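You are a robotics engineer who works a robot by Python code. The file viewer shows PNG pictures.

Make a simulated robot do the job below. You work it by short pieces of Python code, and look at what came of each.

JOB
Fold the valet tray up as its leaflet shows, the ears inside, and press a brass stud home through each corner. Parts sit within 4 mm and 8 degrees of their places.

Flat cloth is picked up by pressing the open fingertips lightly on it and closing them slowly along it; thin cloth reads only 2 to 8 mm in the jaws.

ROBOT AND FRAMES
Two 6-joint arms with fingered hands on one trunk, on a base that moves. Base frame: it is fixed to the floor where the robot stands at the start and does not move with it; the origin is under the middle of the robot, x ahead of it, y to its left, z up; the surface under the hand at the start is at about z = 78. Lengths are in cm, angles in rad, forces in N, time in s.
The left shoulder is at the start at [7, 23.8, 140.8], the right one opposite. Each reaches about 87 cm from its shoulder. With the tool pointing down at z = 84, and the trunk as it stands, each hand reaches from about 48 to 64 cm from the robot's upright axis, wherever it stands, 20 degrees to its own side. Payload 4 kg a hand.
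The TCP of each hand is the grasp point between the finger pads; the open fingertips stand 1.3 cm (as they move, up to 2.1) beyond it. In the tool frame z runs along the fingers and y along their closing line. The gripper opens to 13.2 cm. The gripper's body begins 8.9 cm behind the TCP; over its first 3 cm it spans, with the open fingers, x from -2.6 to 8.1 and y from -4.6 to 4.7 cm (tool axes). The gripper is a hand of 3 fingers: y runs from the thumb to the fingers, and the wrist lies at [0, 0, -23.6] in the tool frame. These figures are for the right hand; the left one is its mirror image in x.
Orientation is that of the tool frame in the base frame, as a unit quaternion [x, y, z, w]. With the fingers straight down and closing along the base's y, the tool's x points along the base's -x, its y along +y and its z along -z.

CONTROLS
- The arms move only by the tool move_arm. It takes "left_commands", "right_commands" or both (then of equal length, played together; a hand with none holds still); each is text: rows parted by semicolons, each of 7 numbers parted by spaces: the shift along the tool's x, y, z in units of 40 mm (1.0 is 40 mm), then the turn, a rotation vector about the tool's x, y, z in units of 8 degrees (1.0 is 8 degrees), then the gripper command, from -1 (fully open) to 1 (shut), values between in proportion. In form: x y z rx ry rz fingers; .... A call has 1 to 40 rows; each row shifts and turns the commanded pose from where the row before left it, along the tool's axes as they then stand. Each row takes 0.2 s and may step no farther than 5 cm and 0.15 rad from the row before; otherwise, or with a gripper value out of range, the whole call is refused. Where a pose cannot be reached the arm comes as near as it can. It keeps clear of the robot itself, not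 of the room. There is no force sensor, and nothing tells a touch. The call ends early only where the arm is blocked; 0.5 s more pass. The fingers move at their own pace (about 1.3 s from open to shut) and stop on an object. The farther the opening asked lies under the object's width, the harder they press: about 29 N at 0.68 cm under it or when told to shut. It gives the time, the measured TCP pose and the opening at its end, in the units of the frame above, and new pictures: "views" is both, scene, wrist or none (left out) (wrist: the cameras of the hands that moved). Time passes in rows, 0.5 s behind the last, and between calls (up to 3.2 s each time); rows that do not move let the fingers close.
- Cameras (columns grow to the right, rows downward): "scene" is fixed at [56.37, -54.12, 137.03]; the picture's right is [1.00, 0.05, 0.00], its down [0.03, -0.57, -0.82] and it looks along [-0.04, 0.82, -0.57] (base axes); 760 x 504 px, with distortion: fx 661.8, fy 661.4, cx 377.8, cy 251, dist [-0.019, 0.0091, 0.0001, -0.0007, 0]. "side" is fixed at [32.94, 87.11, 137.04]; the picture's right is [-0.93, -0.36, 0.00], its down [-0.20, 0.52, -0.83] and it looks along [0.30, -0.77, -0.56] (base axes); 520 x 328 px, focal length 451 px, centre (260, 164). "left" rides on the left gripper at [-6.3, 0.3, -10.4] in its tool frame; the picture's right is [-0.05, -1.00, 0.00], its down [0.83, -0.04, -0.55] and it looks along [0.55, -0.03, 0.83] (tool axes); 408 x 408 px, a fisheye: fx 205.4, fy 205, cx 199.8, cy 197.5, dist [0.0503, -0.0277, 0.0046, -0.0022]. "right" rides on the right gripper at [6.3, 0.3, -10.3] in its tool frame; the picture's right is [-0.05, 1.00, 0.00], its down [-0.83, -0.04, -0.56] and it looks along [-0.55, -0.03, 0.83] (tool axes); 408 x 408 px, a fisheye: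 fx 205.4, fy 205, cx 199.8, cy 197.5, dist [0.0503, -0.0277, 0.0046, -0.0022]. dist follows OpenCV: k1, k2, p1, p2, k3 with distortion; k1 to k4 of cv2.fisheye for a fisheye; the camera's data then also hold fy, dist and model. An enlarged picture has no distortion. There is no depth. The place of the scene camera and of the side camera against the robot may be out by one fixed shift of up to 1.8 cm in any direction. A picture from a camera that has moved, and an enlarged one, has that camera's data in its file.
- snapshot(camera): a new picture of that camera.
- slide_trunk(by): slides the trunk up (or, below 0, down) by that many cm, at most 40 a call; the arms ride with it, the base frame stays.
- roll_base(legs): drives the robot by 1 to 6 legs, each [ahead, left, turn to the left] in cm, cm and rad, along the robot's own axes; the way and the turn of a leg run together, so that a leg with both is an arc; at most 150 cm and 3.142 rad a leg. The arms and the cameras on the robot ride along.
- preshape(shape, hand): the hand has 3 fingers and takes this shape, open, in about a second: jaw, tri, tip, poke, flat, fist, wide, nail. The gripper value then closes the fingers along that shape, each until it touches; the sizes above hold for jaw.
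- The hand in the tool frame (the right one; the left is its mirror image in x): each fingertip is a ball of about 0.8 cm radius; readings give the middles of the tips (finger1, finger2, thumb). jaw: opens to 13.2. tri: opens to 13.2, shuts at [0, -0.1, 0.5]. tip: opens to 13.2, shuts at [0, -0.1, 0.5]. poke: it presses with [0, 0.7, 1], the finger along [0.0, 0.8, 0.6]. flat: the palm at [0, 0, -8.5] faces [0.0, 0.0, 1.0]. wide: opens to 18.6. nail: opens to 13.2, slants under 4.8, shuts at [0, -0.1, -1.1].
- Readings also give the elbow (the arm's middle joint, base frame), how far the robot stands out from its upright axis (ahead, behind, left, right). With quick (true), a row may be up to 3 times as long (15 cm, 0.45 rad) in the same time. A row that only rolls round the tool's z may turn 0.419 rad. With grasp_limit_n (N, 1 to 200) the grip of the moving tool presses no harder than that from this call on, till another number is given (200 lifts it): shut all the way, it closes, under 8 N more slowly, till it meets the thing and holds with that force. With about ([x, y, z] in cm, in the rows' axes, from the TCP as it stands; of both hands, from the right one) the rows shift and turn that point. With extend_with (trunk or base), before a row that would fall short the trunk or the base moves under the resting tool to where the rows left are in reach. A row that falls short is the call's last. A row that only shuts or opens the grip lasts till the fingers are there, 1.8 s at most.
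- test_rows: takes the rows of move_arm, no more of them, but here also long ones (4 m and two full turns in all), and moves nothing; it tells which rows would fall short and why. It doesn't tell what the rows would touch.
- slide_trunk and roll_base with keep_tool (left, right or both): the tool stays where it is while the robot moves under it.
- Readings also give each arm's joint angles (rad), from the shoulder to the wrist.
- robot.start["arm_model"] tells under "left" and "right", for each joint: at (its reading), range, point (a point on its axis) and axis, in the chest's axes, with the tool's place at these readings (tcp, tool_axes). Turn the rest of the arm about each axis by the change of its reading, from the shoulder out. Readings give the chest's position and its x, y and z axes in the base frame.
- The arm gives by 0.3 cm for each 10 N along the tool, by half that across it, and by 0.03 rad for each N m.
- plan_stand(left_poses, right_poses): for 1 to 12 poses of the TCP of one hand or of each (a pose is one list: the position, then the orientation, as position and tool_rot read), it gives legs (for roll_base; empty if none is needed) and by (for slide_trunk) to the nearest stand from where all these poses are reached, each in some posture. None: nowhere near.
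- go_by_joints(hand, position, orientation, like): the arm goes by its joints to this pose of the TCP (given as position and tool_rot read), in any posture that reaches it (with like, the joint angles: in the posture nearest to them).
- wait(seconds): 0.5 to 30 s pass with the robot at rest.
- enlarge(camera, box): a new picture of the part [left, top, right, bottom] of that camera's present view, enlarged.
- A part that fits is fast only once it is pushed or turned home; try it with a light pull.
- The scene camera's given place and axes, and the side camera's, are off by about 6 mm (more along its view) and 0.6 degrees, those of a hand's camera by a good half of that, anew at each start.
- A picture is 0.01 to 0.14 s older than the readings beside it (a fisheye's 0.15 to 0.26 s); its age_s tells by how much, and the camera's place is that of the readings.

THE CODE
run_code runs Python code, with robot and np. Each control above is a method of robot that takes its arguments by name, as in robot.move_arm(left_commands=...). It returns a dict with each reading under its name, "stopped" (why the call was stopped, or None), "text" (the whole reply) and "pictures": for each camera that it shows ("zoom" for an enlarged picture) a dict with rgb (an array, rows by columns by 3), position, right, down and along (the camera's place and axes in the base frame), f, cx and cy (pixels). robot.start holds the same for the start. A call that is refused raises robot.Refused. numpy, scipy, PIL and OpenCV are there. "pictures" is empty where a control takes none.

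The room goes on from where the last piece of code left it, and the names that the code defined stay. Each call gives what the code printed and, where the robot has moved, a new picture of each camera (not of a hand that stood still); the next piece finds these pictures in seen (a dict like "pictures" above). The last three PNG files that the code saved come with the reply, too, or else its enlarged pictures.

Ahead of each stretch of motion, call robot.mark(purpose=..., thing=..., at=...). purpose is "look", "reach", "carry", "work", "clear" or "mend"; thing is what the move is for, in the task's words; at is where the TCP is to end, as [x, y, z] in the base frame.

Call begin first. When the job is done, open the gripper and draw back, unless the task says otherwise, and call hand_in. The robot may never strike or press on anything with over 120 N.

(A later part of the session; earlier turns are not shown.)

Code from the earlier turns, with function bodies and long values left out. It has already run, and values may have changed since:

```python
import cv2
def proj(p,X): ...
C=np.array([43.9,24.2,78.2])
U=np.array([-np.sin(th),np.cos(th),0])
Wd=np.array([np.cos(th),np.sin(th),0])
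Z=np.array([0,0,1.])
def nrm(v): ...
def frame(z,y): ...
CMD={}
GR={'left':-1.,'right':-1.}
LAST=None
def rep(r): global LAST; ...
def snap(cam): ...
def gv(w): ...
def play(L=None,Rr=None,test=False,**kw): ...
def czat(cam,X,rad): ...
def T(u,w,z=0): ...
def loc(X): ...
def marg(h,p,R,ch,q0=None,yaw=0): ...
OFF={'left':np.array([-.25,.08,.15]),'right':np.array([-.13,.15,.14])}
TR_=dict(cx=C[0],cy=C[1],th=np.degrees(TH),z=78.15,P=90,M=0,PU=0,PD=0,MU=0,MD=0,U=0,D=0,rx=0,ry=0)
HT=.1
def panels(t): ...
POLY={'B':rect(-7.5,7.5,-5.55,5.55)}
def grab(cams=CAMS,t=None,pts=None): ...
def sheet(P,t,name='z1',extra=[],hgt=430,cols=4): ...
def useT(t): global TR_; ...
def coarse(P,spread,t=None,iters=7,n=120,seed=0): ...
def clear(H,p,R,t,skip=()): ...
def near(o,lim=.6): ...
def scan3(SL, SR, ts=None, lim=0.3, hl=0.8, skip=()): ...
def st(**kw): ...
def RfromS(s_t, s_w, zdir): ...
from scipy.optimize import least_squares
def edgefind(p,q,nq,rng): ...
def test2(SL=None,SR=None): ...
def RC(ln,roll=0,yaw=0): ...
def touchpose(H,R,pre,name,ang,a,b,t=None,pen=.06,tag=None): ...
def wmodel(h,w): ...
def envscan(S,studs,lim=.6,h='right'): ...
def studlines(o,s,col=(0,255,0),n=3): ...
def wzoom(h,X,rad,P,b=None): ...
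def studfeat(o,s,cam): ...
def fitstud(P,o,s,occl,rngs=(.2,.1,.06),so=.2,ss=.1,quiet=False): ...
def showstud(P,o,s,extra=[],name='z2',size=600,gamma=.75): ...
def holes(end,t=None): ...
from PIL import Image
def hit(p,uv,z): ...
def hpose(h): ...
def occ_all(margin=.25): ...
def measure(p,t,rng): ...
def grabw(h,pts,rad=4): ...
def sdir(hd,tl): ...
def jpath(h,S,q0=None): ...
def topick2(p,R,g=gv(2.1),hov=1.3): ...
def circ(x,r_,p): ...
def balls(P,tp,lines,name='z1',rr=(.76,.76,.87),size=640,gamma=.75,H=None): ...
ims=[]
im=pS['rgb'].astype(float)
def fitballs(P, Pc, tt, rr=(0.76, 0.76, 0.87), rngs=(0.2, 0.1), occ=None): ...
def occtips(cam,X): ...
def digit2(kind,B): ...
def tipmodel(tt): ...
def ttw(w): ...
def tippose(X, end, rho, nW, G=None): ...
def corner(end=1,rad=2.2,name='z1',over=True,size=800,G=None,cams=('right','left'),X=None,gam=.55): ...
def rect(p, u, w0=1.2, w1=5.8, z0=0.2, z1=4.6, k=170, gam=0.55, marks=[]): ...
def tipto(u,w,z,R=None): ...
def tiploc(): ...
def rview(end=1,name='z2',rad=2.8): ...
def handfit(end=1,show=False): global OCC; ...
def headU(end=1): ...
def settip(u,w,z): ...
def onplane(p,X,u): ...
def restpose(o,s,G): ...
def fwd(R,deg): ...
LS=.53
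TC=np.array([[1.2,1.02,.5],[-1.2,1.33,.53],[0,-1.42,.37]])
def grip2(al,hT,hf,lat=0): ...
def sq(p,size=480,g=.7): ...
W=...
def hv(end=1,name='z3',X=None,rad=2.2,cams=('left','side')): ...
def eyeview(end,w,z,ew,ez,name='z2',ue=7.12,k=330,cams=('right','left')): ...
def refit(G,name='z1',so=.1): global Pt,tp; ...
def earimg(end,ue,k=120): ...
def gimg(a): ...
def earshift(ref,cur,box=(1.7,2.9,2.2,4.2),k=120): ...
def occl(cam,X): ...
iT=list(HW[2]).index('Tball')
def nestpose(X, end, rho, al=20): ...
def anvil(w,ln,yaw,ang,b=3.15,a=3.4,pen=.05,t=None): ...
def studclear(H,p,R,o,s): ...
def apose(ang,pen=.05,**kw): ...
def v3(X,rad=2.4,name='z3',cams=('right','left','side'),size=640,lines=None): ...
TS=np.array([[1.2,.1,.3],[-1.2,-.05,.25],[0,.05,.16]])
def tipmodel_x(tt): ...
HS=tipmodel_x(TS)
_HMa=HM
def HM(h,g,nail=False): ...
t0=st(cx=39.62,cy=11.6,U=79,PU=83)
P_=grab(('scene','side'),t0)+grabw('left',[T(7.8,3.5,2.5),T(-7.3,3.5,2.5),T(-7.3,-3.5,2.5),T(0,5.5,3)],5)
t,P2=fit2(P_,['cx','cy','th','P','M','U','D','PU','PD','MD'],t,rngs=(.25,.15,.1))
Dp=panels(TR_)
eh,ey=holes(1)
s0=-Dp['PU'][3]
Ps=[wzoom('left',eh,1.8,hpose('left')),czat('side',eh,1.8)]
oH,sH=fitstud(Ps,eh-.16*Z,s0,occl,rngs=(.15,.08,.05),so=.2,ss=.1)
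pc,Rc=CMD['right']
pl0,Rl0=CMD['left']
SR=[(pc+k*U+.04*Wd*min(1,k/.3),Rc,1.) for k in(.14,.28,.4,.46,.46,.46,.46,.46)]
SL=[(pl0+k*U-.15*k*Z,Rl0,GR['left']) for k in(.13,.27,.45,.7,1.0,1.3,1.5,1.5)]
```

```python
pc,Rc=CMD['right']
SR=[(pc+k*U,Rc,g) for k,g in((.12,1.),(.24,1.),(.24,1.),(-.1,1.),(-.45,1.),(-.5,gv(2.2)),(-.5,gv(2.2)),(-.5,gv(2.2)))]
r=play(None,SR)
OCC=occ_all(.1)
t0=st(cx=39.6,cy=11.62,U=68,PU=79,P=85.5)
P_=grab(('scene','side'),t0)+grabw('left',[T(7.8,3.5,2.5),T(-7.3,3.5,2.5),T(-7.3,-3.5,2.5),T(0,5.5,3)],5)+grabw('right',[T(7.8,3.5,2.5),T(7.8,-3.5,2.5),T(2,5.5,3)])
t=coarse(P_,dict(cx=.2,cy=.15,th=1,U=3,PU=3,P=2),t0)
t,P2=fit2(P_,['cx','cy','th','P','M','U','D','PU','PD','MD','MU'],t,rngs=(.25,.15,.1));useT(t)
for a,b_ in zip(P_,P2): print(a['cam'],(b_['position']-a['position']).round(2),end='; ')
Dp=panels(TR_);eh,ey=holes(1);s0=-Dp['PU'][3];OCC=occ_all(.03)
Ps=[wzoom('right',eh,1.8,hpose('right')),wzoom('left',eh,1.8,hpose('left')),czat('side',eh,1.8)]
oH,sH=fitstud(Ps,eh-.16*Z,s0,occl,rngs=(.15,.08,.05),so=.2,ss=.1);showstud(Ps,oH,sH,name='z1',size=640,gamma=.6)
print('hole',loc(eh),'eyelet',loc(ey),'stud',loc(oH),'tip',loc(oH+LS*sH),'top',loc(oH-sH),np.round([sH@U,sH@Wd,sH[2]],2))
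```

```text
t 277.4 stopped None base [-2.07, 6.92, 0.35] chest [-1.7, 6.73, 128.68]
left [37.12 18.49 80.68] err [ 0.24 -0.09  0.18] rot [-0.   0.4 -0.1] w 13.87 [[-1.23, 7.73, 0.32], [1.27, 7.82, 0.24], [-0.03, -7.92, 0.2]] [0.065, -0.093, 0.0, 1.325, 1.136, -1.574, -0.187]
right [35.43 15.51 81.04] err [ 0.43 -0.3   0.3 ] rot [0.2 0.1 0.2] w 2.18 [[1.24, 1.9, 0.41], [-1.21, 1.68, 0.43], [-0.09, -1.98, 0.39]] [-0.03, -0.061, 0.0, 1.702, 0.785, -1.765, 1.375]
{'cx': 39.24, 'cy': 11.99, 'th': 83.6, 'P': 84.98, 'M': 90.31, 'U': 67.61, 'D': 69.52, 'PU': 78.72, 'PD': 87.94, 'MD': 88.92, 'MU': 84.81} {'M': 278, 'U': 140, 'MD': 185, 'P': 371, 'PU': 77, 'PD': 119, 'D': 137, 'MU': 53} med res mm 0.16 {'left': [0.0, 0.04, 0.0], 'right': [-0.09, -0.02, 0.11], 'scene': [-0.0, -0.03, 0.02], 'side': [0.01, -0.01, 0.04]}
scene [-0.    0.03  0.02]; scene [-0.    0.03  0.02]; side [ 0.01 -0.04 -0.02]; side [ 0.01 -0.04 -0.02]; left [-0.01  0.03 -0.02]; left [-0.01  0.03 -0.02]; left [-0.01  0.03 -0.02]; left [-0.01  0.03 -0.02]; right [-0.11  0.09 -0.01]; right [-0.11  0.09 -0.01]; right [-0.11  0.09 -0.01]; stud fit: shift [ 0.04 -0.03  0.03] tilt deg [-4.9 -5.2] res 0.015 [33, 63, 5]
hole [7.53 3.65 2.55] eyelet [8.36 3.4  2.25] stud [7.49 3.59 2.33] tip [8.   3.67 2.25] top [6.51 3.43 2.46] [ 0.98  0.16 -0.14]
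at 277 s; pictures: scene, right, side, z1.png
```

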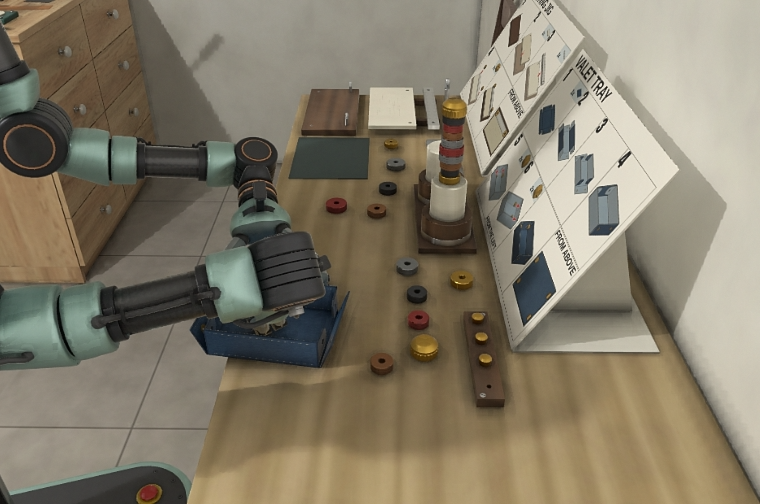

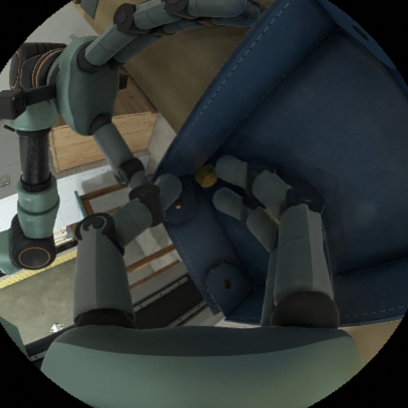

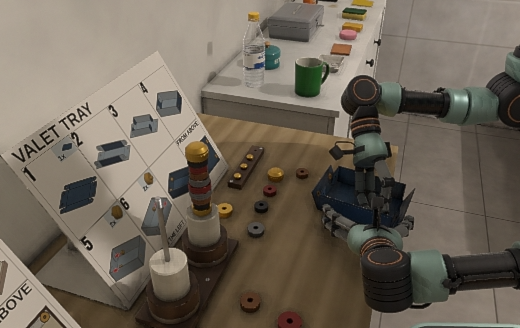

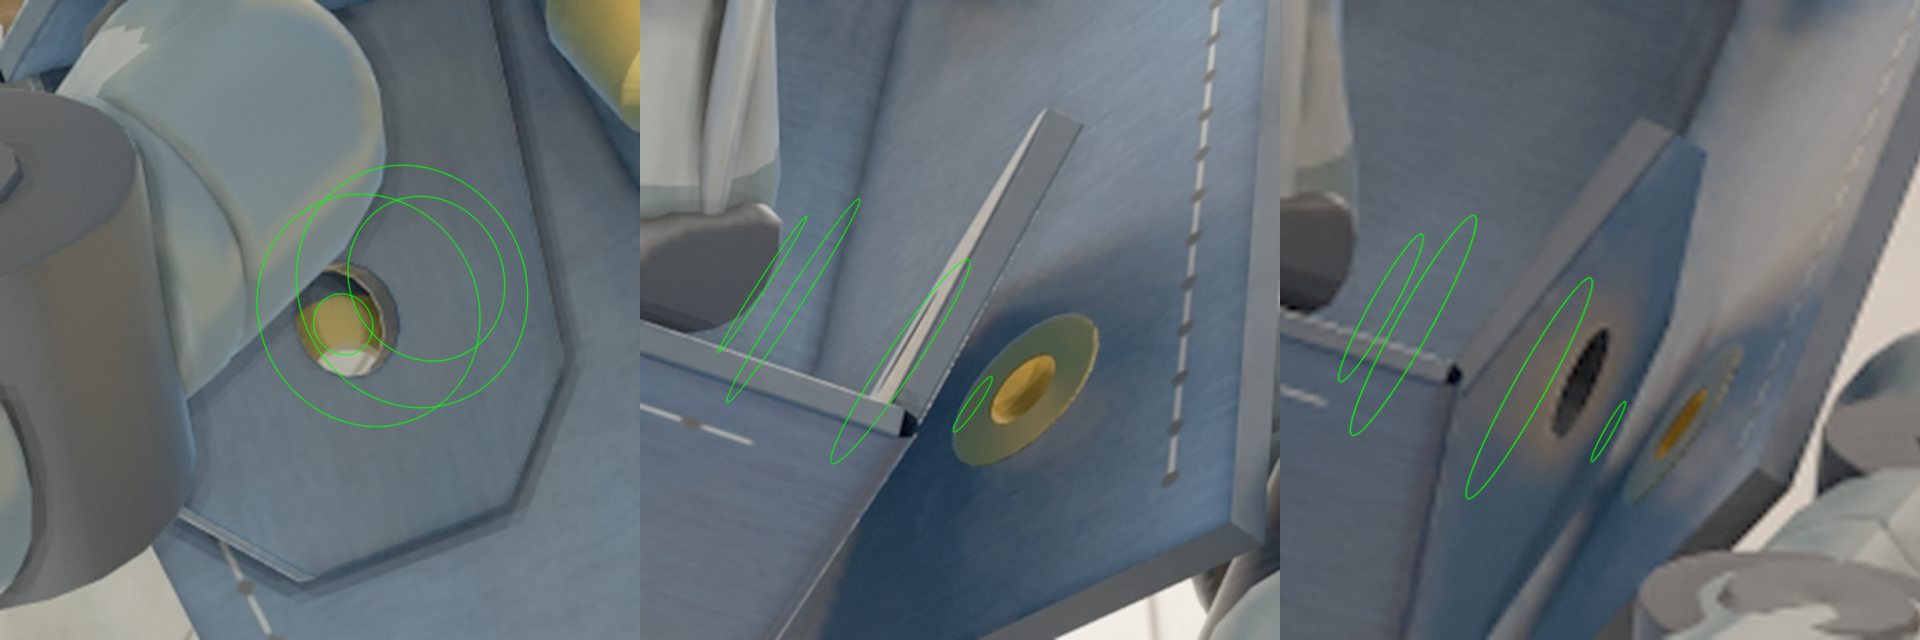

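```python
br=wzoom('right',T(6.5,3.2,.7),3,hpose('right'))
Image.fromarray(np.hstack([sq(br,640,.55),sq(czat('scene',T(6.3,3,.7),3.5),640,.55),sq(wzoom('left',T(6.3,3,.7),3.5,hpose('left')),640,.55)])).save('z1.png')
```

```text
at 277 s; pictures: z1.png
```

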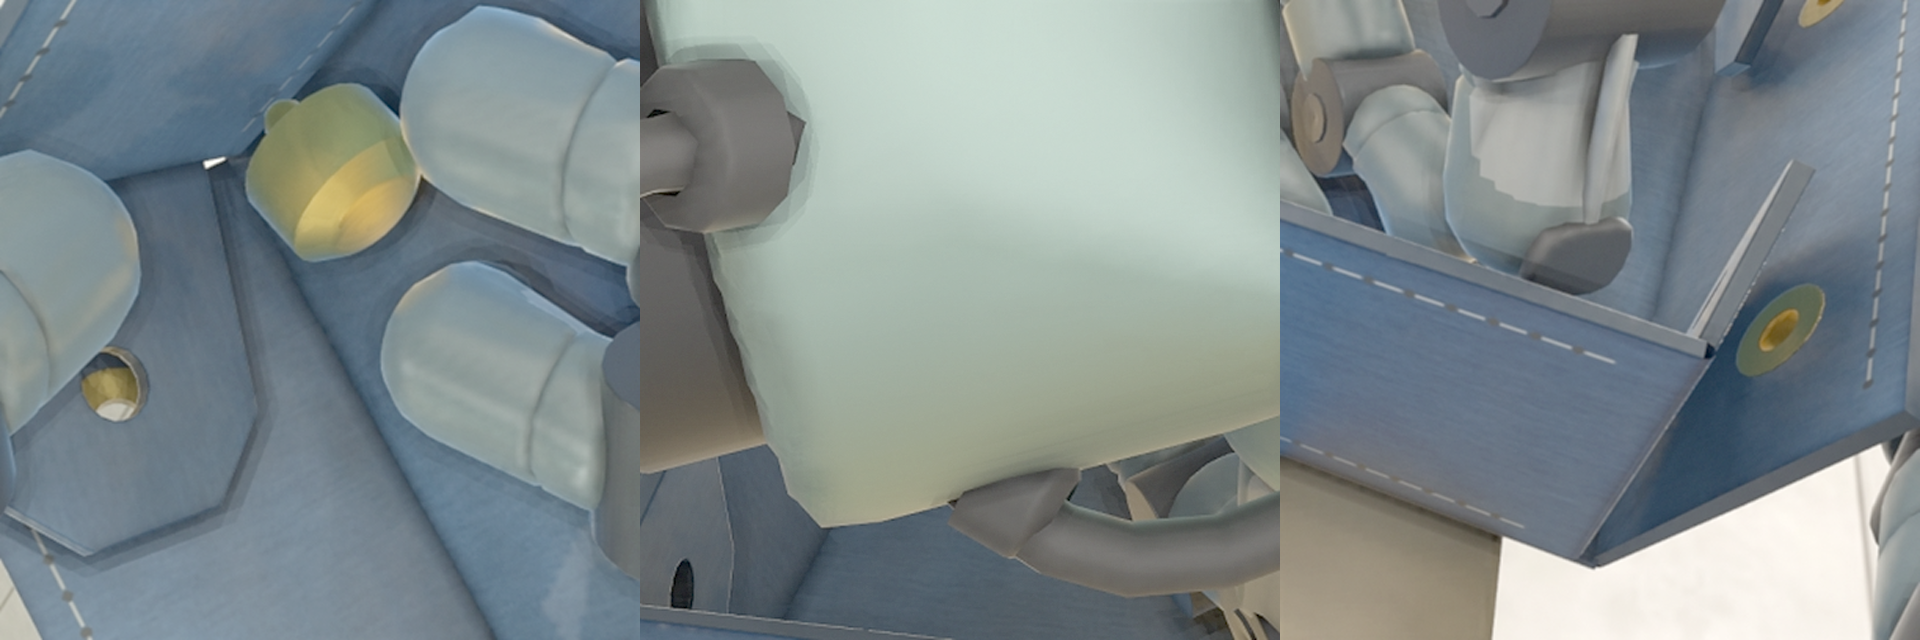

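```python
OFF['right']=OFF['right']+[-.06,.05,0];OCC=occ_all(.03)
def fitrest(P,o,hd,z0,occl,rngs=(.25,.12,.06),tl=41.,quiet=False):
    # stud resting on a level surface at z0: place and heading only
    x=np.array([o[0],o[1],hd],float);po=lambda x:(np.array([x[0],x[1],z0+.775*np.sin(np.radians(tl))-.03]),sdir(x[2],tl))
    for p in P: edgefind(p,np.zeros((1,2)),np.ones((1,2)),2)
    for rng in rngs:
        M=[];o_,s_=po(x)
        for p in P:
            sc=p['f']/((o_-p['position'])@p['along']);Hh,Ww=p['rgb'].shape[:2]
            for j,(X,k,wt) in enumerate(studfeat(o_,s_,p['position'])):
                q=proj(p,X);tg=np.gradient(q,axis=0);nq=np.stack([tg[:,1],-tg[:,0]],1);nq/=np.linalg.norm(nq,axis=1)[:,None]+1e-9
                e,g=edgefind(p,q,nq,rng*sc);k=k&(g>.04)&~occl(p['position'],X)&(q.min(1)>3)&(q[:,0]<Ww-3)&(q[:,1]<Hh-3);M.append((p,j,k,e,nq,sc,wt))
        def f(x):
            o_,s_=po(x);return np.concatenate([(((proj(p,studfeat(o_,s_,p['position'])[j][0])-e)*nq).sum(1)/sc)[k]*wt for p,j,k,e,nq,sc,wt in M if k.any()])/(rng/4)
        r_=least_squares(f,x,loss='soft_l1',x_scale=[.1,.1,5]);x=r_.x
    if not quiet: print('rest fit',x.round(2),'res',(np.median(abs(r_.fun))*rng/4).round(3),len(r_.fun))
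    return (*po(x),float(np.median(abs(r_.fun))*rng/4))
br=wzoom('right',T(6.5,3.2,.7),3,hpose('right'));h_,w_=br['rgb'].shape[:2];m_=min(h_,w_)
uv=(np.array([333,172])*m_/640+[(w_-m_)//2,(h_-m_)//2]);Xc=hit(br,uv,C[2]+.8);print(loc(Xc))
pr=wzoom('right',Xc,1.6,hpose('right'));best=None
for hd in(30,50,70):
    o_,s_,res=fitrest([pr],Xc+.4*sdir(hd,41),hd,C[2],OCC)
    if best is None or res<best[2]: best=(o_,s_,res)
oF,sF,_=best;print(loc(oF),np.round([sF@U,sF@Wd,sF[2]],2),'tip',loc(oF+LS*sF),'top',loc(oF-sF));showstud([pr],oF,sF,name='z1',size=800,gamma=.55)
```

```text
[5.05 4.12 0.8 ]
rest fit [34.76 16.95 38.07] res 0.015 97
rest fit [34.72 16.97 63.23] res 0.015 92
rest fit [34.69 16.99 72.54] res 0.014 90
[5.07 4.47 0.48] [-0.13  0.64 -0.75] tip [5.01 4.81 0.08] top [5.2  3.82 1.23]
at 277 s; pictures: z1.png
```

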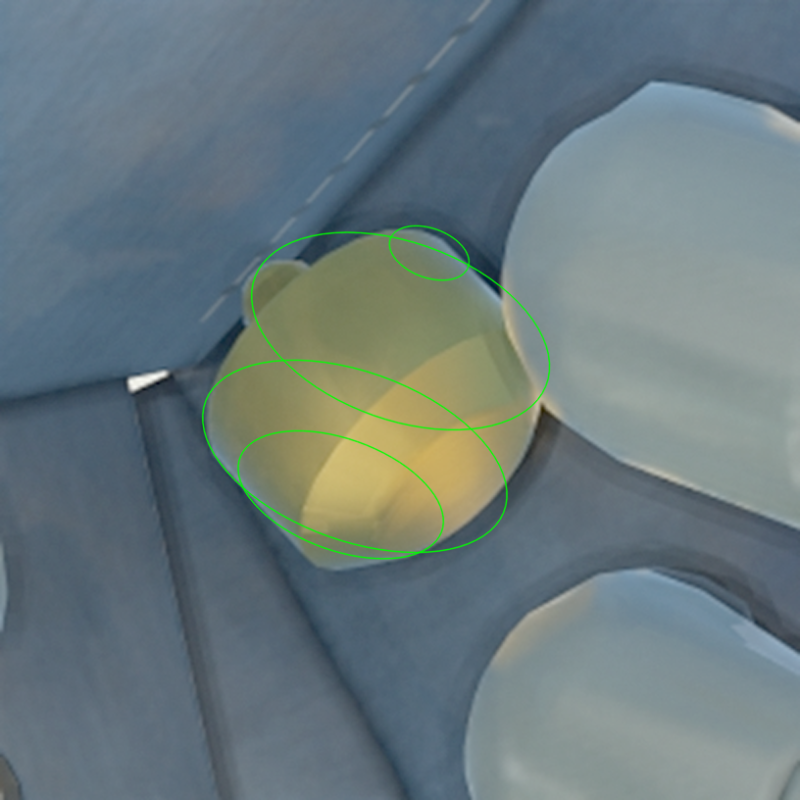

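```python
best=None
for hd in(60,80,100):
    o_,s_,res=fitrest([pr],Xc+.45*sdir(hd,90),hd,C[2]+.03,OCC,tl=90.)
    if best is None or res<best[2]: best=(o_,s_,res)
oF,sF,_=best;print(loc(oF),np.round([sF@U,sF@Wd,sF[2]],2),'tip',loc(oF+LS*sF),'top',loc(oF-sF))
o_,s_=fitstud([pr],oF,sF,OCC,rngs=(.1,.06,.04),so=.1,ss=.2);print(loc(o_),np.round([s_@U,s_@Wd,s_[2]],2))
showstud([pr,pr],oF,sF,extra=studlines(o_,s_,(255,0,0),4),name='z1',size=800,gamma=.55)
```

```text
rest fit [34.8  17.07 51.73] res 0.021 95
rest fit [34.59 17.09 81.74] res 0.016 93
rest fit [ 34.52  17.13 101.22] res 0.004 107
[5.26 4.58 0.78] [ 0.3   0.95 -0.  ] tip [5.42 5.09 0.78] top [4.96 3.63 0.78]
stud fit: shift [-0.04  0.02 -0.03] tilt deg [ 0.3 -0.1] res 0.003 [107]
[5.3  4.59 0.74] [0.31 0.95 0.  ]
at 277 s; pictures: z1.png
```

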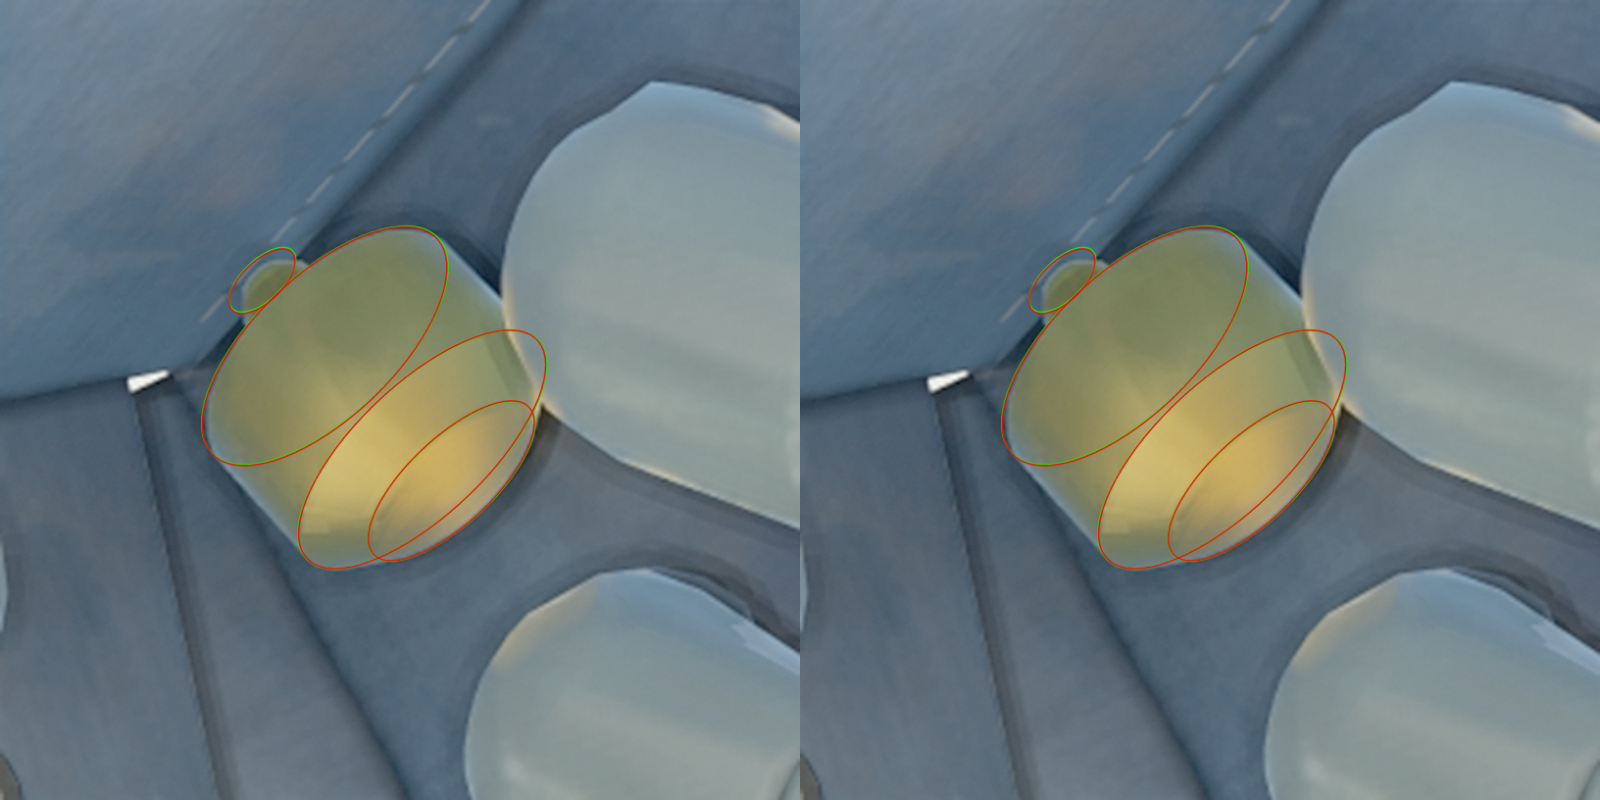

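```python
ch=LAST['chest position'];HWo=wmodel('left',18.6)
for ln in(64,70,76):
    for yaw in(28,34,40):
        R=RC(ln,0,yaw);p,tt_=touchpose(HWo,R,'T','U',90,3.4,3.2,t=st(PU=90));print('anvil',ln,yaw,near(clear(HWo,p,R,tt_),.6),round(marg('left',p,R,ch,None,.35)[0],2),loc(HWo[0][iT]@R.T+p))
def fingerpose(X,rho,al,w):
    R=RfromS(nrm([-np.cos(np.radians(al)),0,np.sin(np.radians(al))]),U,-Z*np.cos(np.radians(rho))+Wd*np.sin(np.radians(rho)));return X-R@ttw(w)[1],R
for rho in(40,48):
  for al in(25,33):
    for w in(3.5,5):
        p,R=fingerpose(T(6.6,3.95,1.25),rho,al,w);H=tipmodel(ttw(w));print('sweep',rho,al,w,near(clear(H,p,R,TR_),.6),studclear(H,p,R,oF,sF),round(marg('right',p,R,ch,None,.35)[0],2))
for u_ in(1,-1):
  for al in(24,30,36):
    o=T(u_,4.75,.775);G=grip2(al,.92,.82,.24);R=frame(Wd,-Z)@frame(G[1],np.cross(nrm(TC[1]-TC[2]),G[1])*np.sign(np.cross(nrm(TC[1]-TC[2]),G[1])[2])).T;p=o-R@G[0]
    m,q=marg('right',p,R,ch,[0,-.1,0,1.7,.2,-1.8,2.8],.35);print('pick',u_,al,round(m,2),q.round(2),near(clear(tipmodel(ttw(2.)),p,R,TR_),.6))
```

```text
anvil 64 28 {'P': (0.12, 'Tmid'), 'PU': (0.15, 'Tmid'), 'U': (-0.06, 'Tmid')} 0.02 [8.69 3.4  3.1 ]
anvil 64 34 {'P': (0.17, 'Tmid'), 'PU': (0.18, 'Tmid'), 'U': (-0.06, 'Tmid')} 0.03 [8.42 3.4  3.1 ]
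anvil 64 40 {'P': (0.45, 'Tmid'), 'PU': (0.22, 'Tball'), 'U': (-0.06, 'Tball')} 0.04 [8.42 3.4  3.1 ]
anvil 70 28 {'P': (0.11, 'Tmid'), 'PU': (0.11, 'Tmid'), 'U': (-0.06, 'Tmid')} 0.05 [8.61 3.4  3.1 ]
anvil 70 34 {'P': (0.24, 'Tmid'), 'PU': (0.2, 'Tmid'), 'U': (-0.06, 'Tball')} 0.06 [8.42 3.4  3.1 ]
anvil 70 40 {'P': (0.53, 'Tmid'), 'PU': (0.22, 'Tball'), 'U': (-0.06, 'Tball')} 0.07 [8.42 3.4  3.1 ]
anvil 76 28 {'P': (0.13, 'Tmid'), 'PU': (0.1, 'Tmid'), 'U': (-0.06, 'Tmid')} 0.07 [8.54 3.4  3.1 ]
anvil 76 34 {'P': (0.31, 'Tmid'), 'PU': (0.22, 'Tball'), 'U': (-0.06, 'Tball')} 0.08 [8.42 3.4  3.1 ]
anvil 76 40 {'P': (0.58, 'Tmid'), 'PU': (0.22, 'Tball'), 'U': (-0.06, 'Tball')} 0.1 [8.42 3.4  3.1 ]
sweep 40 25 3.5 {'B': (-0.3, 'f+1mid'), 'P': (0.08, 'f+1ball'), 'PU': (0.07, 'f-1ball'), 'U': (0.3, 'f-1nail'), 'table': (-0.31, 'f+1nail')} (-0.71, 'f+1dist') -0.02
sweep 40 25 5 {'B': (-0.29, 'f+1ball'), 'P': (0.08, 'f+1ball'), 'PU': (0.07, 'f-1ball'), 'U': (0.3, 'f-1nail'), 'table': (-0.29, 'f+1nail')} (-0.71, 'f+1dist') -0.04
sweep 40 33 3.5 {'B': (-0.6, 'f+1mid'), 'P': (-0.12, 'f+1ball'), 'PU': (0.07, 'f-1ball'), 'U': (0.26, 'f-1nail'), 'table': (-0.55, 'f+1nail')} (-0.65, 'f+1ball') 0.01
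sweep 40 33 5 {'B': (-0.51, 'f+1ball'), 'P': (-0.12, 'f+1ball'), 'PU': (0.07, 'f-1ball'), 'U': (0.26, 'f-1nail'), 'table': (-0.51, 'f+1nail')} (-0.65, 'f+1ball') -0.0
sweep 48 25 3.5 {'B': (-0.48, 'f+1mid'), 'P': (-0.01, 'f+1ball'), 'PU': (0.07, 'f-1ball'), 'U': (0.31, 'f-1nail'), 'table': (-0.28, 'f+1mid')} (-0.69, 'f+1dist') 0.05
sweep 48 25 5 {'B': (-0.26, 'f+1mid'), 'P': (-0.01, 'f+1ball'), 'PU': (0.07, 'f-1ball'), 'U': (0.31, 'f-1nail'), 'table': (-0.21, 'f+1nail')} (-0.69, 'f+1dist') 0.03
sweep 48 33 3.5 {'B': (-0.75, 'f+1mid'), 'P': (-0.24, 'f+1ball'), 'PU': (0.07, 'f-1nail'), 'U': (0.27, 'f-1nail'), 'table': (-0.55, 'f+1mid')} (-0.64, 'f+1dist') 0.07
sweep 48 33 5 {'B': (-0.54, 'f+1mid'), 'P': (-0.24, 'f+1ball'), 'PU': (0.07, 'f-1ball'), 'U': (0.27, 'f-1nail'), 'table': (-0.43, 'f+1nail')} (-0.65, 'f+1dist') 0.05
pick 1 24 -0.26 [-0.17 -0.4   0.    1.91 -0.   -1.57  3.  ] {'B': (-0.71, 'f+1ball'), 'P': (0.5, 'Tnail'), 'table': (-0.77, 'f+1nail')}
pick 1 30 -0.27 [-0.22 -0.37  0.    1.93  0.11 -1.51  3.  ] {'B': (-0.76, 'f+1ball'), 'P': (0.46, 'Tnail'), 'table': (-0.99, 'f+1nail')}
pick 1 36 -0.27 [-0.24 -0.26  0.    1.91  0.33 -1.42  3.  ] {'B': (-0.81, 'f+1dist'), 'P': (0.44, 'Tnail'), 'table': (-1.19, 'f+1nail')}
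pick -1 24 -0.32 [-0.13 -0.4   0.    1.89 -0.03 -1.57  3.  ] {'B': (-0.71, 'f+1ball'), 'P': (0.5, 'Tnail'), 'table': (-0.77, 'f+1nail')}
pick -1 30 -0.33 [-0.16 -0.31  0.    1.89  0.15 -1.5   3.  ] {'B': (-0.76, 'f+1ball'), 'P': (0.46, 'Tnail'), 'table': (-0.99, 'f+1nail')}
pick -1 36 -0.32 [-0.17 -0.19  0.    1.85  0.41 -1.41  3.  ] {'B': (-0.81, 'f+1dist'), 'P': (0.44, 'Tnail'), 'table': (-1.19, 'f+1nail')}
at 277 s; pictures: none, as the robot has not moved
```

```python
import inspect, time
print(st() if callable(st) else st)
print(TR_)
```

```text
{'cx': np.float64(39.23848761763276), 'cy': np.float64(11.98541290531561), 'th': np.float64(83.59917619260851), 'z': 78.15, 'P': np.float64(84.98381633167315), 'M': np.float64(90.31099482163027), 'PU': np.float64(78.71822805113307), 'PD': np.float64(87.93627236322314), 'MU': np.float64(84.80663752756536), 'MD': np.float64(88.919805430654), 'U': np.float64(67.61321938372143), 'D': np.float64(69.51723943667405), 'rx': 0, 'ry': 0}
{'cx': np.float64(39.23848761763276), 'cy': np.float64(11.98541290531561), 'th': np.float64(83.59917619260851), 'z': 78.15, 'P': np.float64(84.98381633167315), 'M': np.float64(90.31099482163027), 'PU': np.float64(78.71822805113307), 'PD': np.float64(87.93627236322314), 'MU': np.float64(84.80663752756536), 'MD': np.float64(88.919805430654), 'U': np.float64(67.61321938372143), 'D': np.float64(69.51723943667405), 'rx': 0, 'ry': 0}
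at 277 s; pictures: none, as the robot has not moved
```

```python
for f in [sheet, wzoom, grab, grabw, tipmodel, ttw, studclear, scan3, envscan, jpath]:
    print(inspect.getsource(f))
from PIL import Image
ims=[snap(c)['rgb'] for c in ['scene','side','left','right']]
W=760+520;H=504+408
im=np.zeros((H,W,3),np.uint8)
im[:504,:760]=ims[0];im[:328,760:]=ims[1];im[504:,:408]=ims[2];im[504:,408:816]=ims[3]
Image.fromarray(im).save('all.png')
```

```text
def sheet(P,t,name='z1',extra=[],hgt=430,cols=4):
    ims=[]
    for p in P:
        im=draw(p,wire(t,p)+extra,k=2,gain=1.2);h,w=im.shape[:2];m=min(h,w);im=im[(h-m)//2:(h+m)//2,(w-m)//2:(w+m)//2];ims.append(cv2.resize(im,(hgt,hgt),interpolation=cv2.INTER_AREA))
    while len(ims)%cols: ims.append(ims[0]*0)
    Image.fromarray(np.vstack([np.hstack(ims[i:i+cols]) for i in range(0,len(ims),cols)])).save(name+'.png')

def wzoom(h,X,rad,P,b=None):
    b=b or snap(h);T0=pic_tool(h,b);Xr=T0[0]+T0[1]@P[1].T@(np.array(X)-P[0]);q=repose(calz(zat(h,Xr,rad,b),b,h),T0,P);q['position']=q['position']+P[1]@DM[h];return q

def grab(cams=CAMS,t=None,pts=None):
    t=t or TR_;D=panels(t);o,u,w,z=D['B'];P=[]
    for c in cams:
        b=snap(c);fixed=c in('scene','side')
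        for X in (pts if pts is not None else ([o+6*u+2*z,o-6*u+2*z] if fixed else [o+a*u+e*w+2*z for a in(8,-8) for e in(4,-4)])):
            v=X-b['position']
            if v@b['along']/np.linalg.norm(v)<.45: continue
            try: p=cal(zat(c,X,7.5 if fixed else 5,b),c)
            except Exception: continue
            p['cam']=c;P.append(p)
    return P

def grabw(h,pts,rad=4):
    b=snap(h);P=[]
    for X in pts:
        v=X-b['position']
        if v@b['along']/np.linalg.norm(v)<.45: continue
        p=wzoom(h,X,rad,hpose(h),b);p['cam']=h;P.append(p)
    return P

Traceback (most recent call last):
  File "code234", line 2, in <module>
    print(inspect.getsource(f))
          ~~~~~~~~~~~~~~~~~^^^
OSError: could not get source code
at 277 s; pictures: none, as the robot has not moved
```

```python
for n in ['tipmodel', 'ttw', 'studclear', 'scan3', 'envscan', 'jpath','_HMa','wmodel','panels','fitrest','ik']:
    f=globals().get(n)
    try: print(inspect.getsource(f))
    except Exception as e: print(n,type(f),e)
from PIL import Image
ims=[snap(c)['rgb'] for c in ['scene','side','left','right']]
W=760+520;H_=504+408
im=np.zeros((H_,W,3),np.uint8)
im[:504,:760]=ims[0];im[:328,760:]=ims[1];im[504:,:408]=ims[2];im[504:,408:816]=ims[3]
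Image.fromarray(im).save('all.png')
```

```text
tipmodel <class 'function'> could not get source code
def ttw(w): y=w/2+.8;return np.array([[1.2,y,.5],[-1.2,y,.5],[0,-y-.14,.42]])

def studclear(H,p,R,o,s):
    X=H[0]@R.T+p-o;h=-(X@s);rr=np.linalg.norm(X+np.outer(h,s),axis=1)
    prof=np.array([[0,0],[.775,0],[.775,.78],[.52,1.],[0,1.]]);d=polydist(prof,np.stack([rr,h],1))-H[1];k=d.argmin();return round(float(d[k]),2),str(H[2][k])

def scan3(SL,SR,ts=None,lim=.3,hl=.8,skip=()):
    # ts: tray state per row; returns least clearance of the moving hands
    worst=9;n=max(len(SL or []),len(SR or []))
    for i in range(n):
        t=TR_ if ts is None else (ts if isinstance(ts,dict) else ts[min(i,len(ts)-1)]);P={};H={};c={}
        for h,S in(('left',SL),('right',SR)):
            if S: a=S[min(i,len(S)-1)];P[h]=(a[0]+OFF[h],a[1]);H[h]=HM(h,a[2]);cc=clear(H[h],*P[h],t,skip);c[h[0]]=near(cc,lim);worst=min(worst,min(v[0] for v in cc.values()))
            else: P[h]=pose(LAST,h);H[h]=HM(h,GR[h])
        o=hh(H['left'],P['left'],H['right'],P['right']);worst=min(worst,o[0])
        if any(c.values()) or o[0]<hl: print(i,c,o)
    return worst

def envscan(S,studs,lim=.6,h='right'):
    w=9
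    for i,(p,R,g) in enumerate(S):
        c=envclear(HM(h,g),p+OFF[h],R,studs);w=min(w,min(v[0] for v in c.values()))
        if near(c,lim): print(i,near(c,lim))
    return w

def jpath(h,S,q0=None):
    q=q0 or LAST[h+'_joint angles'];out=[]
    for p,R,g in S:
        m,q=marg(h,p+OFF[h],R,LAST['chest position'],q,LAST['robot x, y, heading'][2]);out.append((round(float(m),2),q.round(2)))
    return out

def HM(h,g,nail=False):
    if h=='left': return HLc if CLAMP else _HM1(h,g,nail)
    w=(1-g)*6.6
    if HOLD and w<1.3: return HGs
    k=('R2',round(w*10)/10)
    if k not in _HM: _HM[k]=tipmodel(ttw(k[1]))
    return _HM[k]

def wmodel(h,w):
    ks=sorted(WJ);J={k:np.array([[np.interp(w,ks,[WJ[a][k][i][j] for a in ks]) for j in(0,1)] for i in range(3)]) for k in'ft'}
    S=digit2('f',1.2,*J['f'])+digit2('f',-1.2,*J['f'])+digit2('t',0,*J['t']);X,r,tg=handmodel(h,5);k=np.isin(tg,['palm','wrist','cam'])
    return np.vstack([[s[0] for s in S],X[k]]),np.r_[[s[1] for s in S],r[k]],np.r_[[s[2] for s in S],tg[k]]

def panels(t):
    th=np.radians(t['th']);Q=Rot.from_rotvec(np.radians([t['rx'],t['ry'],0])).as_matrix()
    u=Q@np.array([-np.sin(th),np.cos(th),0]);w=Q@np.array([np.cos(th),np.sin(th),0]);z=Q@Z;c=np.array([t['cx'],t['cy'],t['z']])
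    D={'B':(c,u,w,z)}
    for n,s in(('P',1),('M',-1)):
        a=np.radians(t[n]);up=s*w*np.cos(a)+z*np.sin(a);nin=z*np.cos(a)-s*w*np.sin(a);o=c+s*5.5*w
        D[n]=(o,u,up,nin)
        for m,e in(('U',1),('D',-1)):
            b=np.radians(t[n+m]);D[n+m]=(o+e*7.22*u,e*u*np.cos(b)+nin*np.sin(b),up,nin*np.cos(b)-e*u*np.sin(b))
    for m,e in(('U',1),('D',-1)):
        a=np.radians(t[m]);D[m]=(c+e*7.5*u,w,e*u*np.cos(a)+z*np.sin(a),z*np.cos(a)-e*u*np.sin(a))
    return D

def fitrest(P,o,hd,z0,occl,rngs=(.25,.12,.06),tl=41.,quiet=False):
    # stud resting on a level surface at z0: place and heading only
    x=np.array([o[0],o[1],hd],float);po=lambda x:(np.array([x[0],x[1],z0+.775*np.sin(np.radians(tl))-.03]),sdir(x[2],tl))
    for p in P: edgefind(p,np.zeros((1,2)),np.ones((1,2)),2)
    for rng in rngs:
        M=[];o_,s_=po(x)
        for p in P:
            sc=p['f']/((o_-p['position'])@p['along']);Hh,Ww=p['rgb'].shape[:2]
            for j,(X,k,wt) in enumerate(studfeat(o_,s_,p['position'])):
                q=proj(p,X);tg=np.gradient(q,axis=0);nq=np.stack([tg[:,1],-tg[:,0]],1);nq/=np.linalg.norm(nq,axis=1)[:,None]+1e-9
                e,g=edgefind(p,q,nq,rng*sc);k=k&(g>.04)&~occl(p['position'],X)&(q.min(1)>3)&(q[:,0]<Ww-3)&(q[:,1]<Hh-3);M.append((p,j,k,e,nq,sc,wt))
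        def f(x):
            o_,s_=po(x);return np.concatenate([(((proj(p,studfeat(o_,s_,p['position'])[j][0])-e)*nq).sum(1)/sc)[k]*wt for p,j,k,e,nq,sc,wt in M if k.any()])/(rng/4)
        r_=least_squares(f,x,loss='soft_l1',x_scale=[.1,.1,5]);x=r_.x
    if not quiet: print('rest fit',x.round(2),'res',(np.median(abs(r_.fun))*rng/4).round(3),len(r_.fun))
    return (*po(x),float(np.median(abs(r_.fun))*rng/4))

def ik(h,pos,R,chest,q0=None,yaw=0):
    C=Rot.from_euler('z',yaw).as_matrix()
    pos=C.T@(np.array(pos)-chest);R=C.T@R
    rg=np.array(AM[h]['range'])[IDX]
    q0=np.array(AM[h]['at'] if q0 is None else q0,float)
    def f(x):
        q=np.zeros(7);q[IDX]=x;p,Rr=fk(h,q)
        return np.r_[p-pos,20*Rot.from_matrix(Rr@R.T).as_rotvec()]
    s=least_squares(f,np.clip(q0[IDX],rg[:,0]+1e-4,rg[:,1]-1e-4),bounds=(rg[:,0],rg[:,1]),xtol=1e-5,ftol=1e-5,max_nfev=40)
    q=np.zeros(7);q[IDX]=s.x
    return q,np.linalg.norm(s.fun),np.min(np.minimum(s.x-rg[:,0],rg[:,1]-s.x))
at 277 s; pictures: all.png
```

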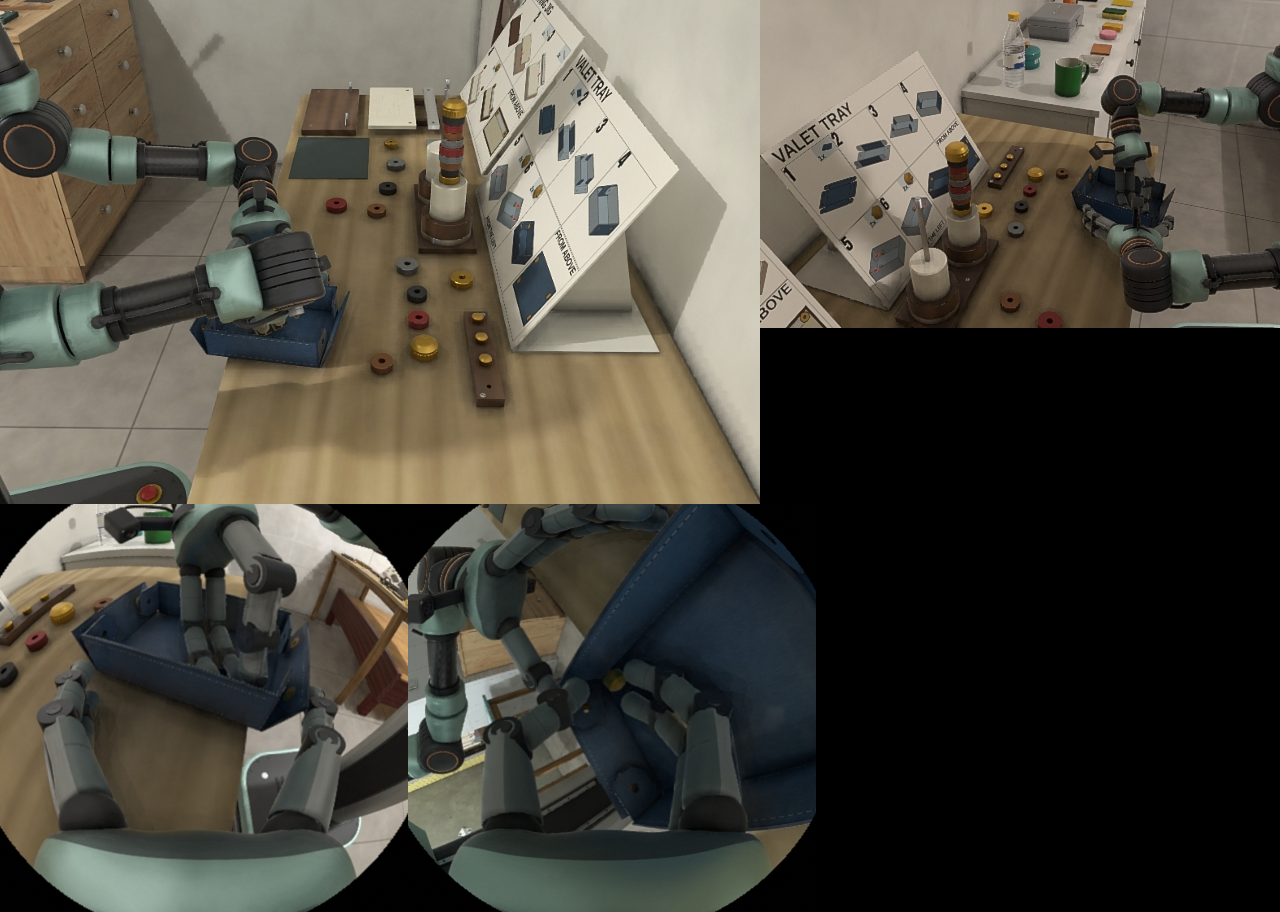

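```python
print({k:np.round(v,2).tolist() for k,v in POLY.items()},HT)
a=robot.enlarge(camera='scene',box=[470,140,570,240])['pictures']['zoom']['rgb']
b=robot.enlarge(camera='scene',box=[490,210,580,330])['pictures']['zoom']['rgb']
c=robot.enlarge(camera='side',box=[70,170,190,300])['pictures']['zoom']['rgb']
def hs(ims,h=620): return np.hstack([cv2.resize(i,(int(i.shape[1]*h/i.shape[0]),h),interpolation=cv2.INTER_AREA) for i in ims])
Image.fromarray(hs([a,b,c])).save('z1.png')
a=robot.enlarge(camera='left',box=[240,140,340,240])['pictures']['zoom']['rgb']
b=robot.enlarge(camera='right',box=[150,150,250,250])['pictures']['zoom']['rgb']
c=robot.enlarge(camera='right',box=[170,230,270,330])['pictures']['zoom']['rgb']
g=lambda i:(255*(i/255.)**.65).astype(np.uint8)
Image.fromarray(hs([g(a),g(b),g(c)])).save('z2.png')
```

```text
{'B': [[-7.5, -5.55], [7.5, -5.55], [7.5, 5.55], [-7.5, 5.55]], 'P': [[-7.25, 0.0], [7.25, 0.0], [7.25, 4.18], [-7.25, 4.18]], 'PU': [[0.0, 0.67], [2.8, 1.02], [3.6, 1.8], [3.6, 3.28], [2.9, 3.97], [0.0, 3.97]], 'PD': [[0.0, 0.67], [2.8, 1.02], [3.6, 1.8], [3.6, 3.28], [2.9, 3.97], [0.0, 3.97]], 'M': [[-7.25, 0.0], [7.25, 0.0], [7.25, 4.18], [-7.25, 4.18]], 'MU': [[0.0, 0.67], [2.8, 1.02], [3.6, 1.8], [3.6, 3.28], [2.9, 3.97], [0.0, 3.97]], 'MD': [[0.0, 0.67], [2.8, 1.02], [3.6, 1.8], [3.6, 3.28], [2.9, 3.97], [0.0, 3.97]], 'U': [[-5.57, 0.0], [5.57, 0.0], [5.52, 4.2], [-5.52, 4.2]], 'D': [[-5.57, 0.0], [5.57, 0.0], [5.52, 4.2], [-5.52, 4.2]]} 0.1
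at 277 s; pictures: z2.png
```

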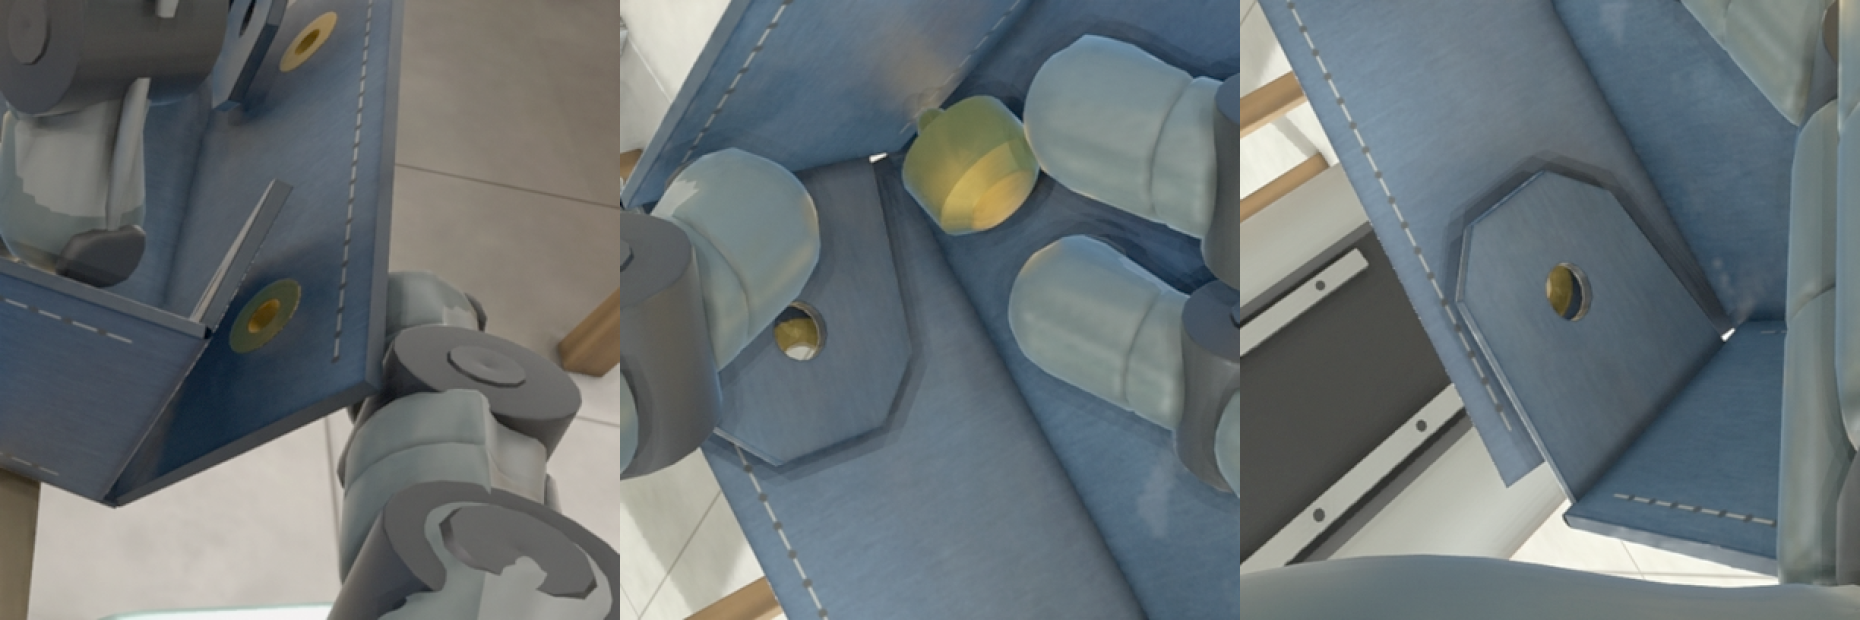

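View z1.png

```text
The path z1.png is not an absolute path, it should start with `/`. Maybe you meant /z1.png?
```

```python
a=robot.enlarge(camera='scene',box=[470,140,570,240])['pictures']['zoom']['rgb']
b=robot.enlarge(camera='scene',box=[490,210,580,330])['pictures']['zoom']['rgb']
c=robot.enlarge(camera='side',box=[70,170,190,300])['pictures']['zoom']['rgb']
Image.fromarray(hs([a,b,c],600)).save('z3.png')
print(hs([a,b,c],600).shape)
```

```text
(600, 2755, 3)
at 277 s; pictures: none, as the robot has not moved
```

```python
print(a.shape,b.shape,c.shape)
Image.fromarray(hs([a,b],620)).save('z3.png');Image.fromarray(c).save('z4.png')
```

```text
(505, 760, 3) (505, 760, 3) (328, 520, 3)
at 277 s; pictures: z3.png, z4.png
```

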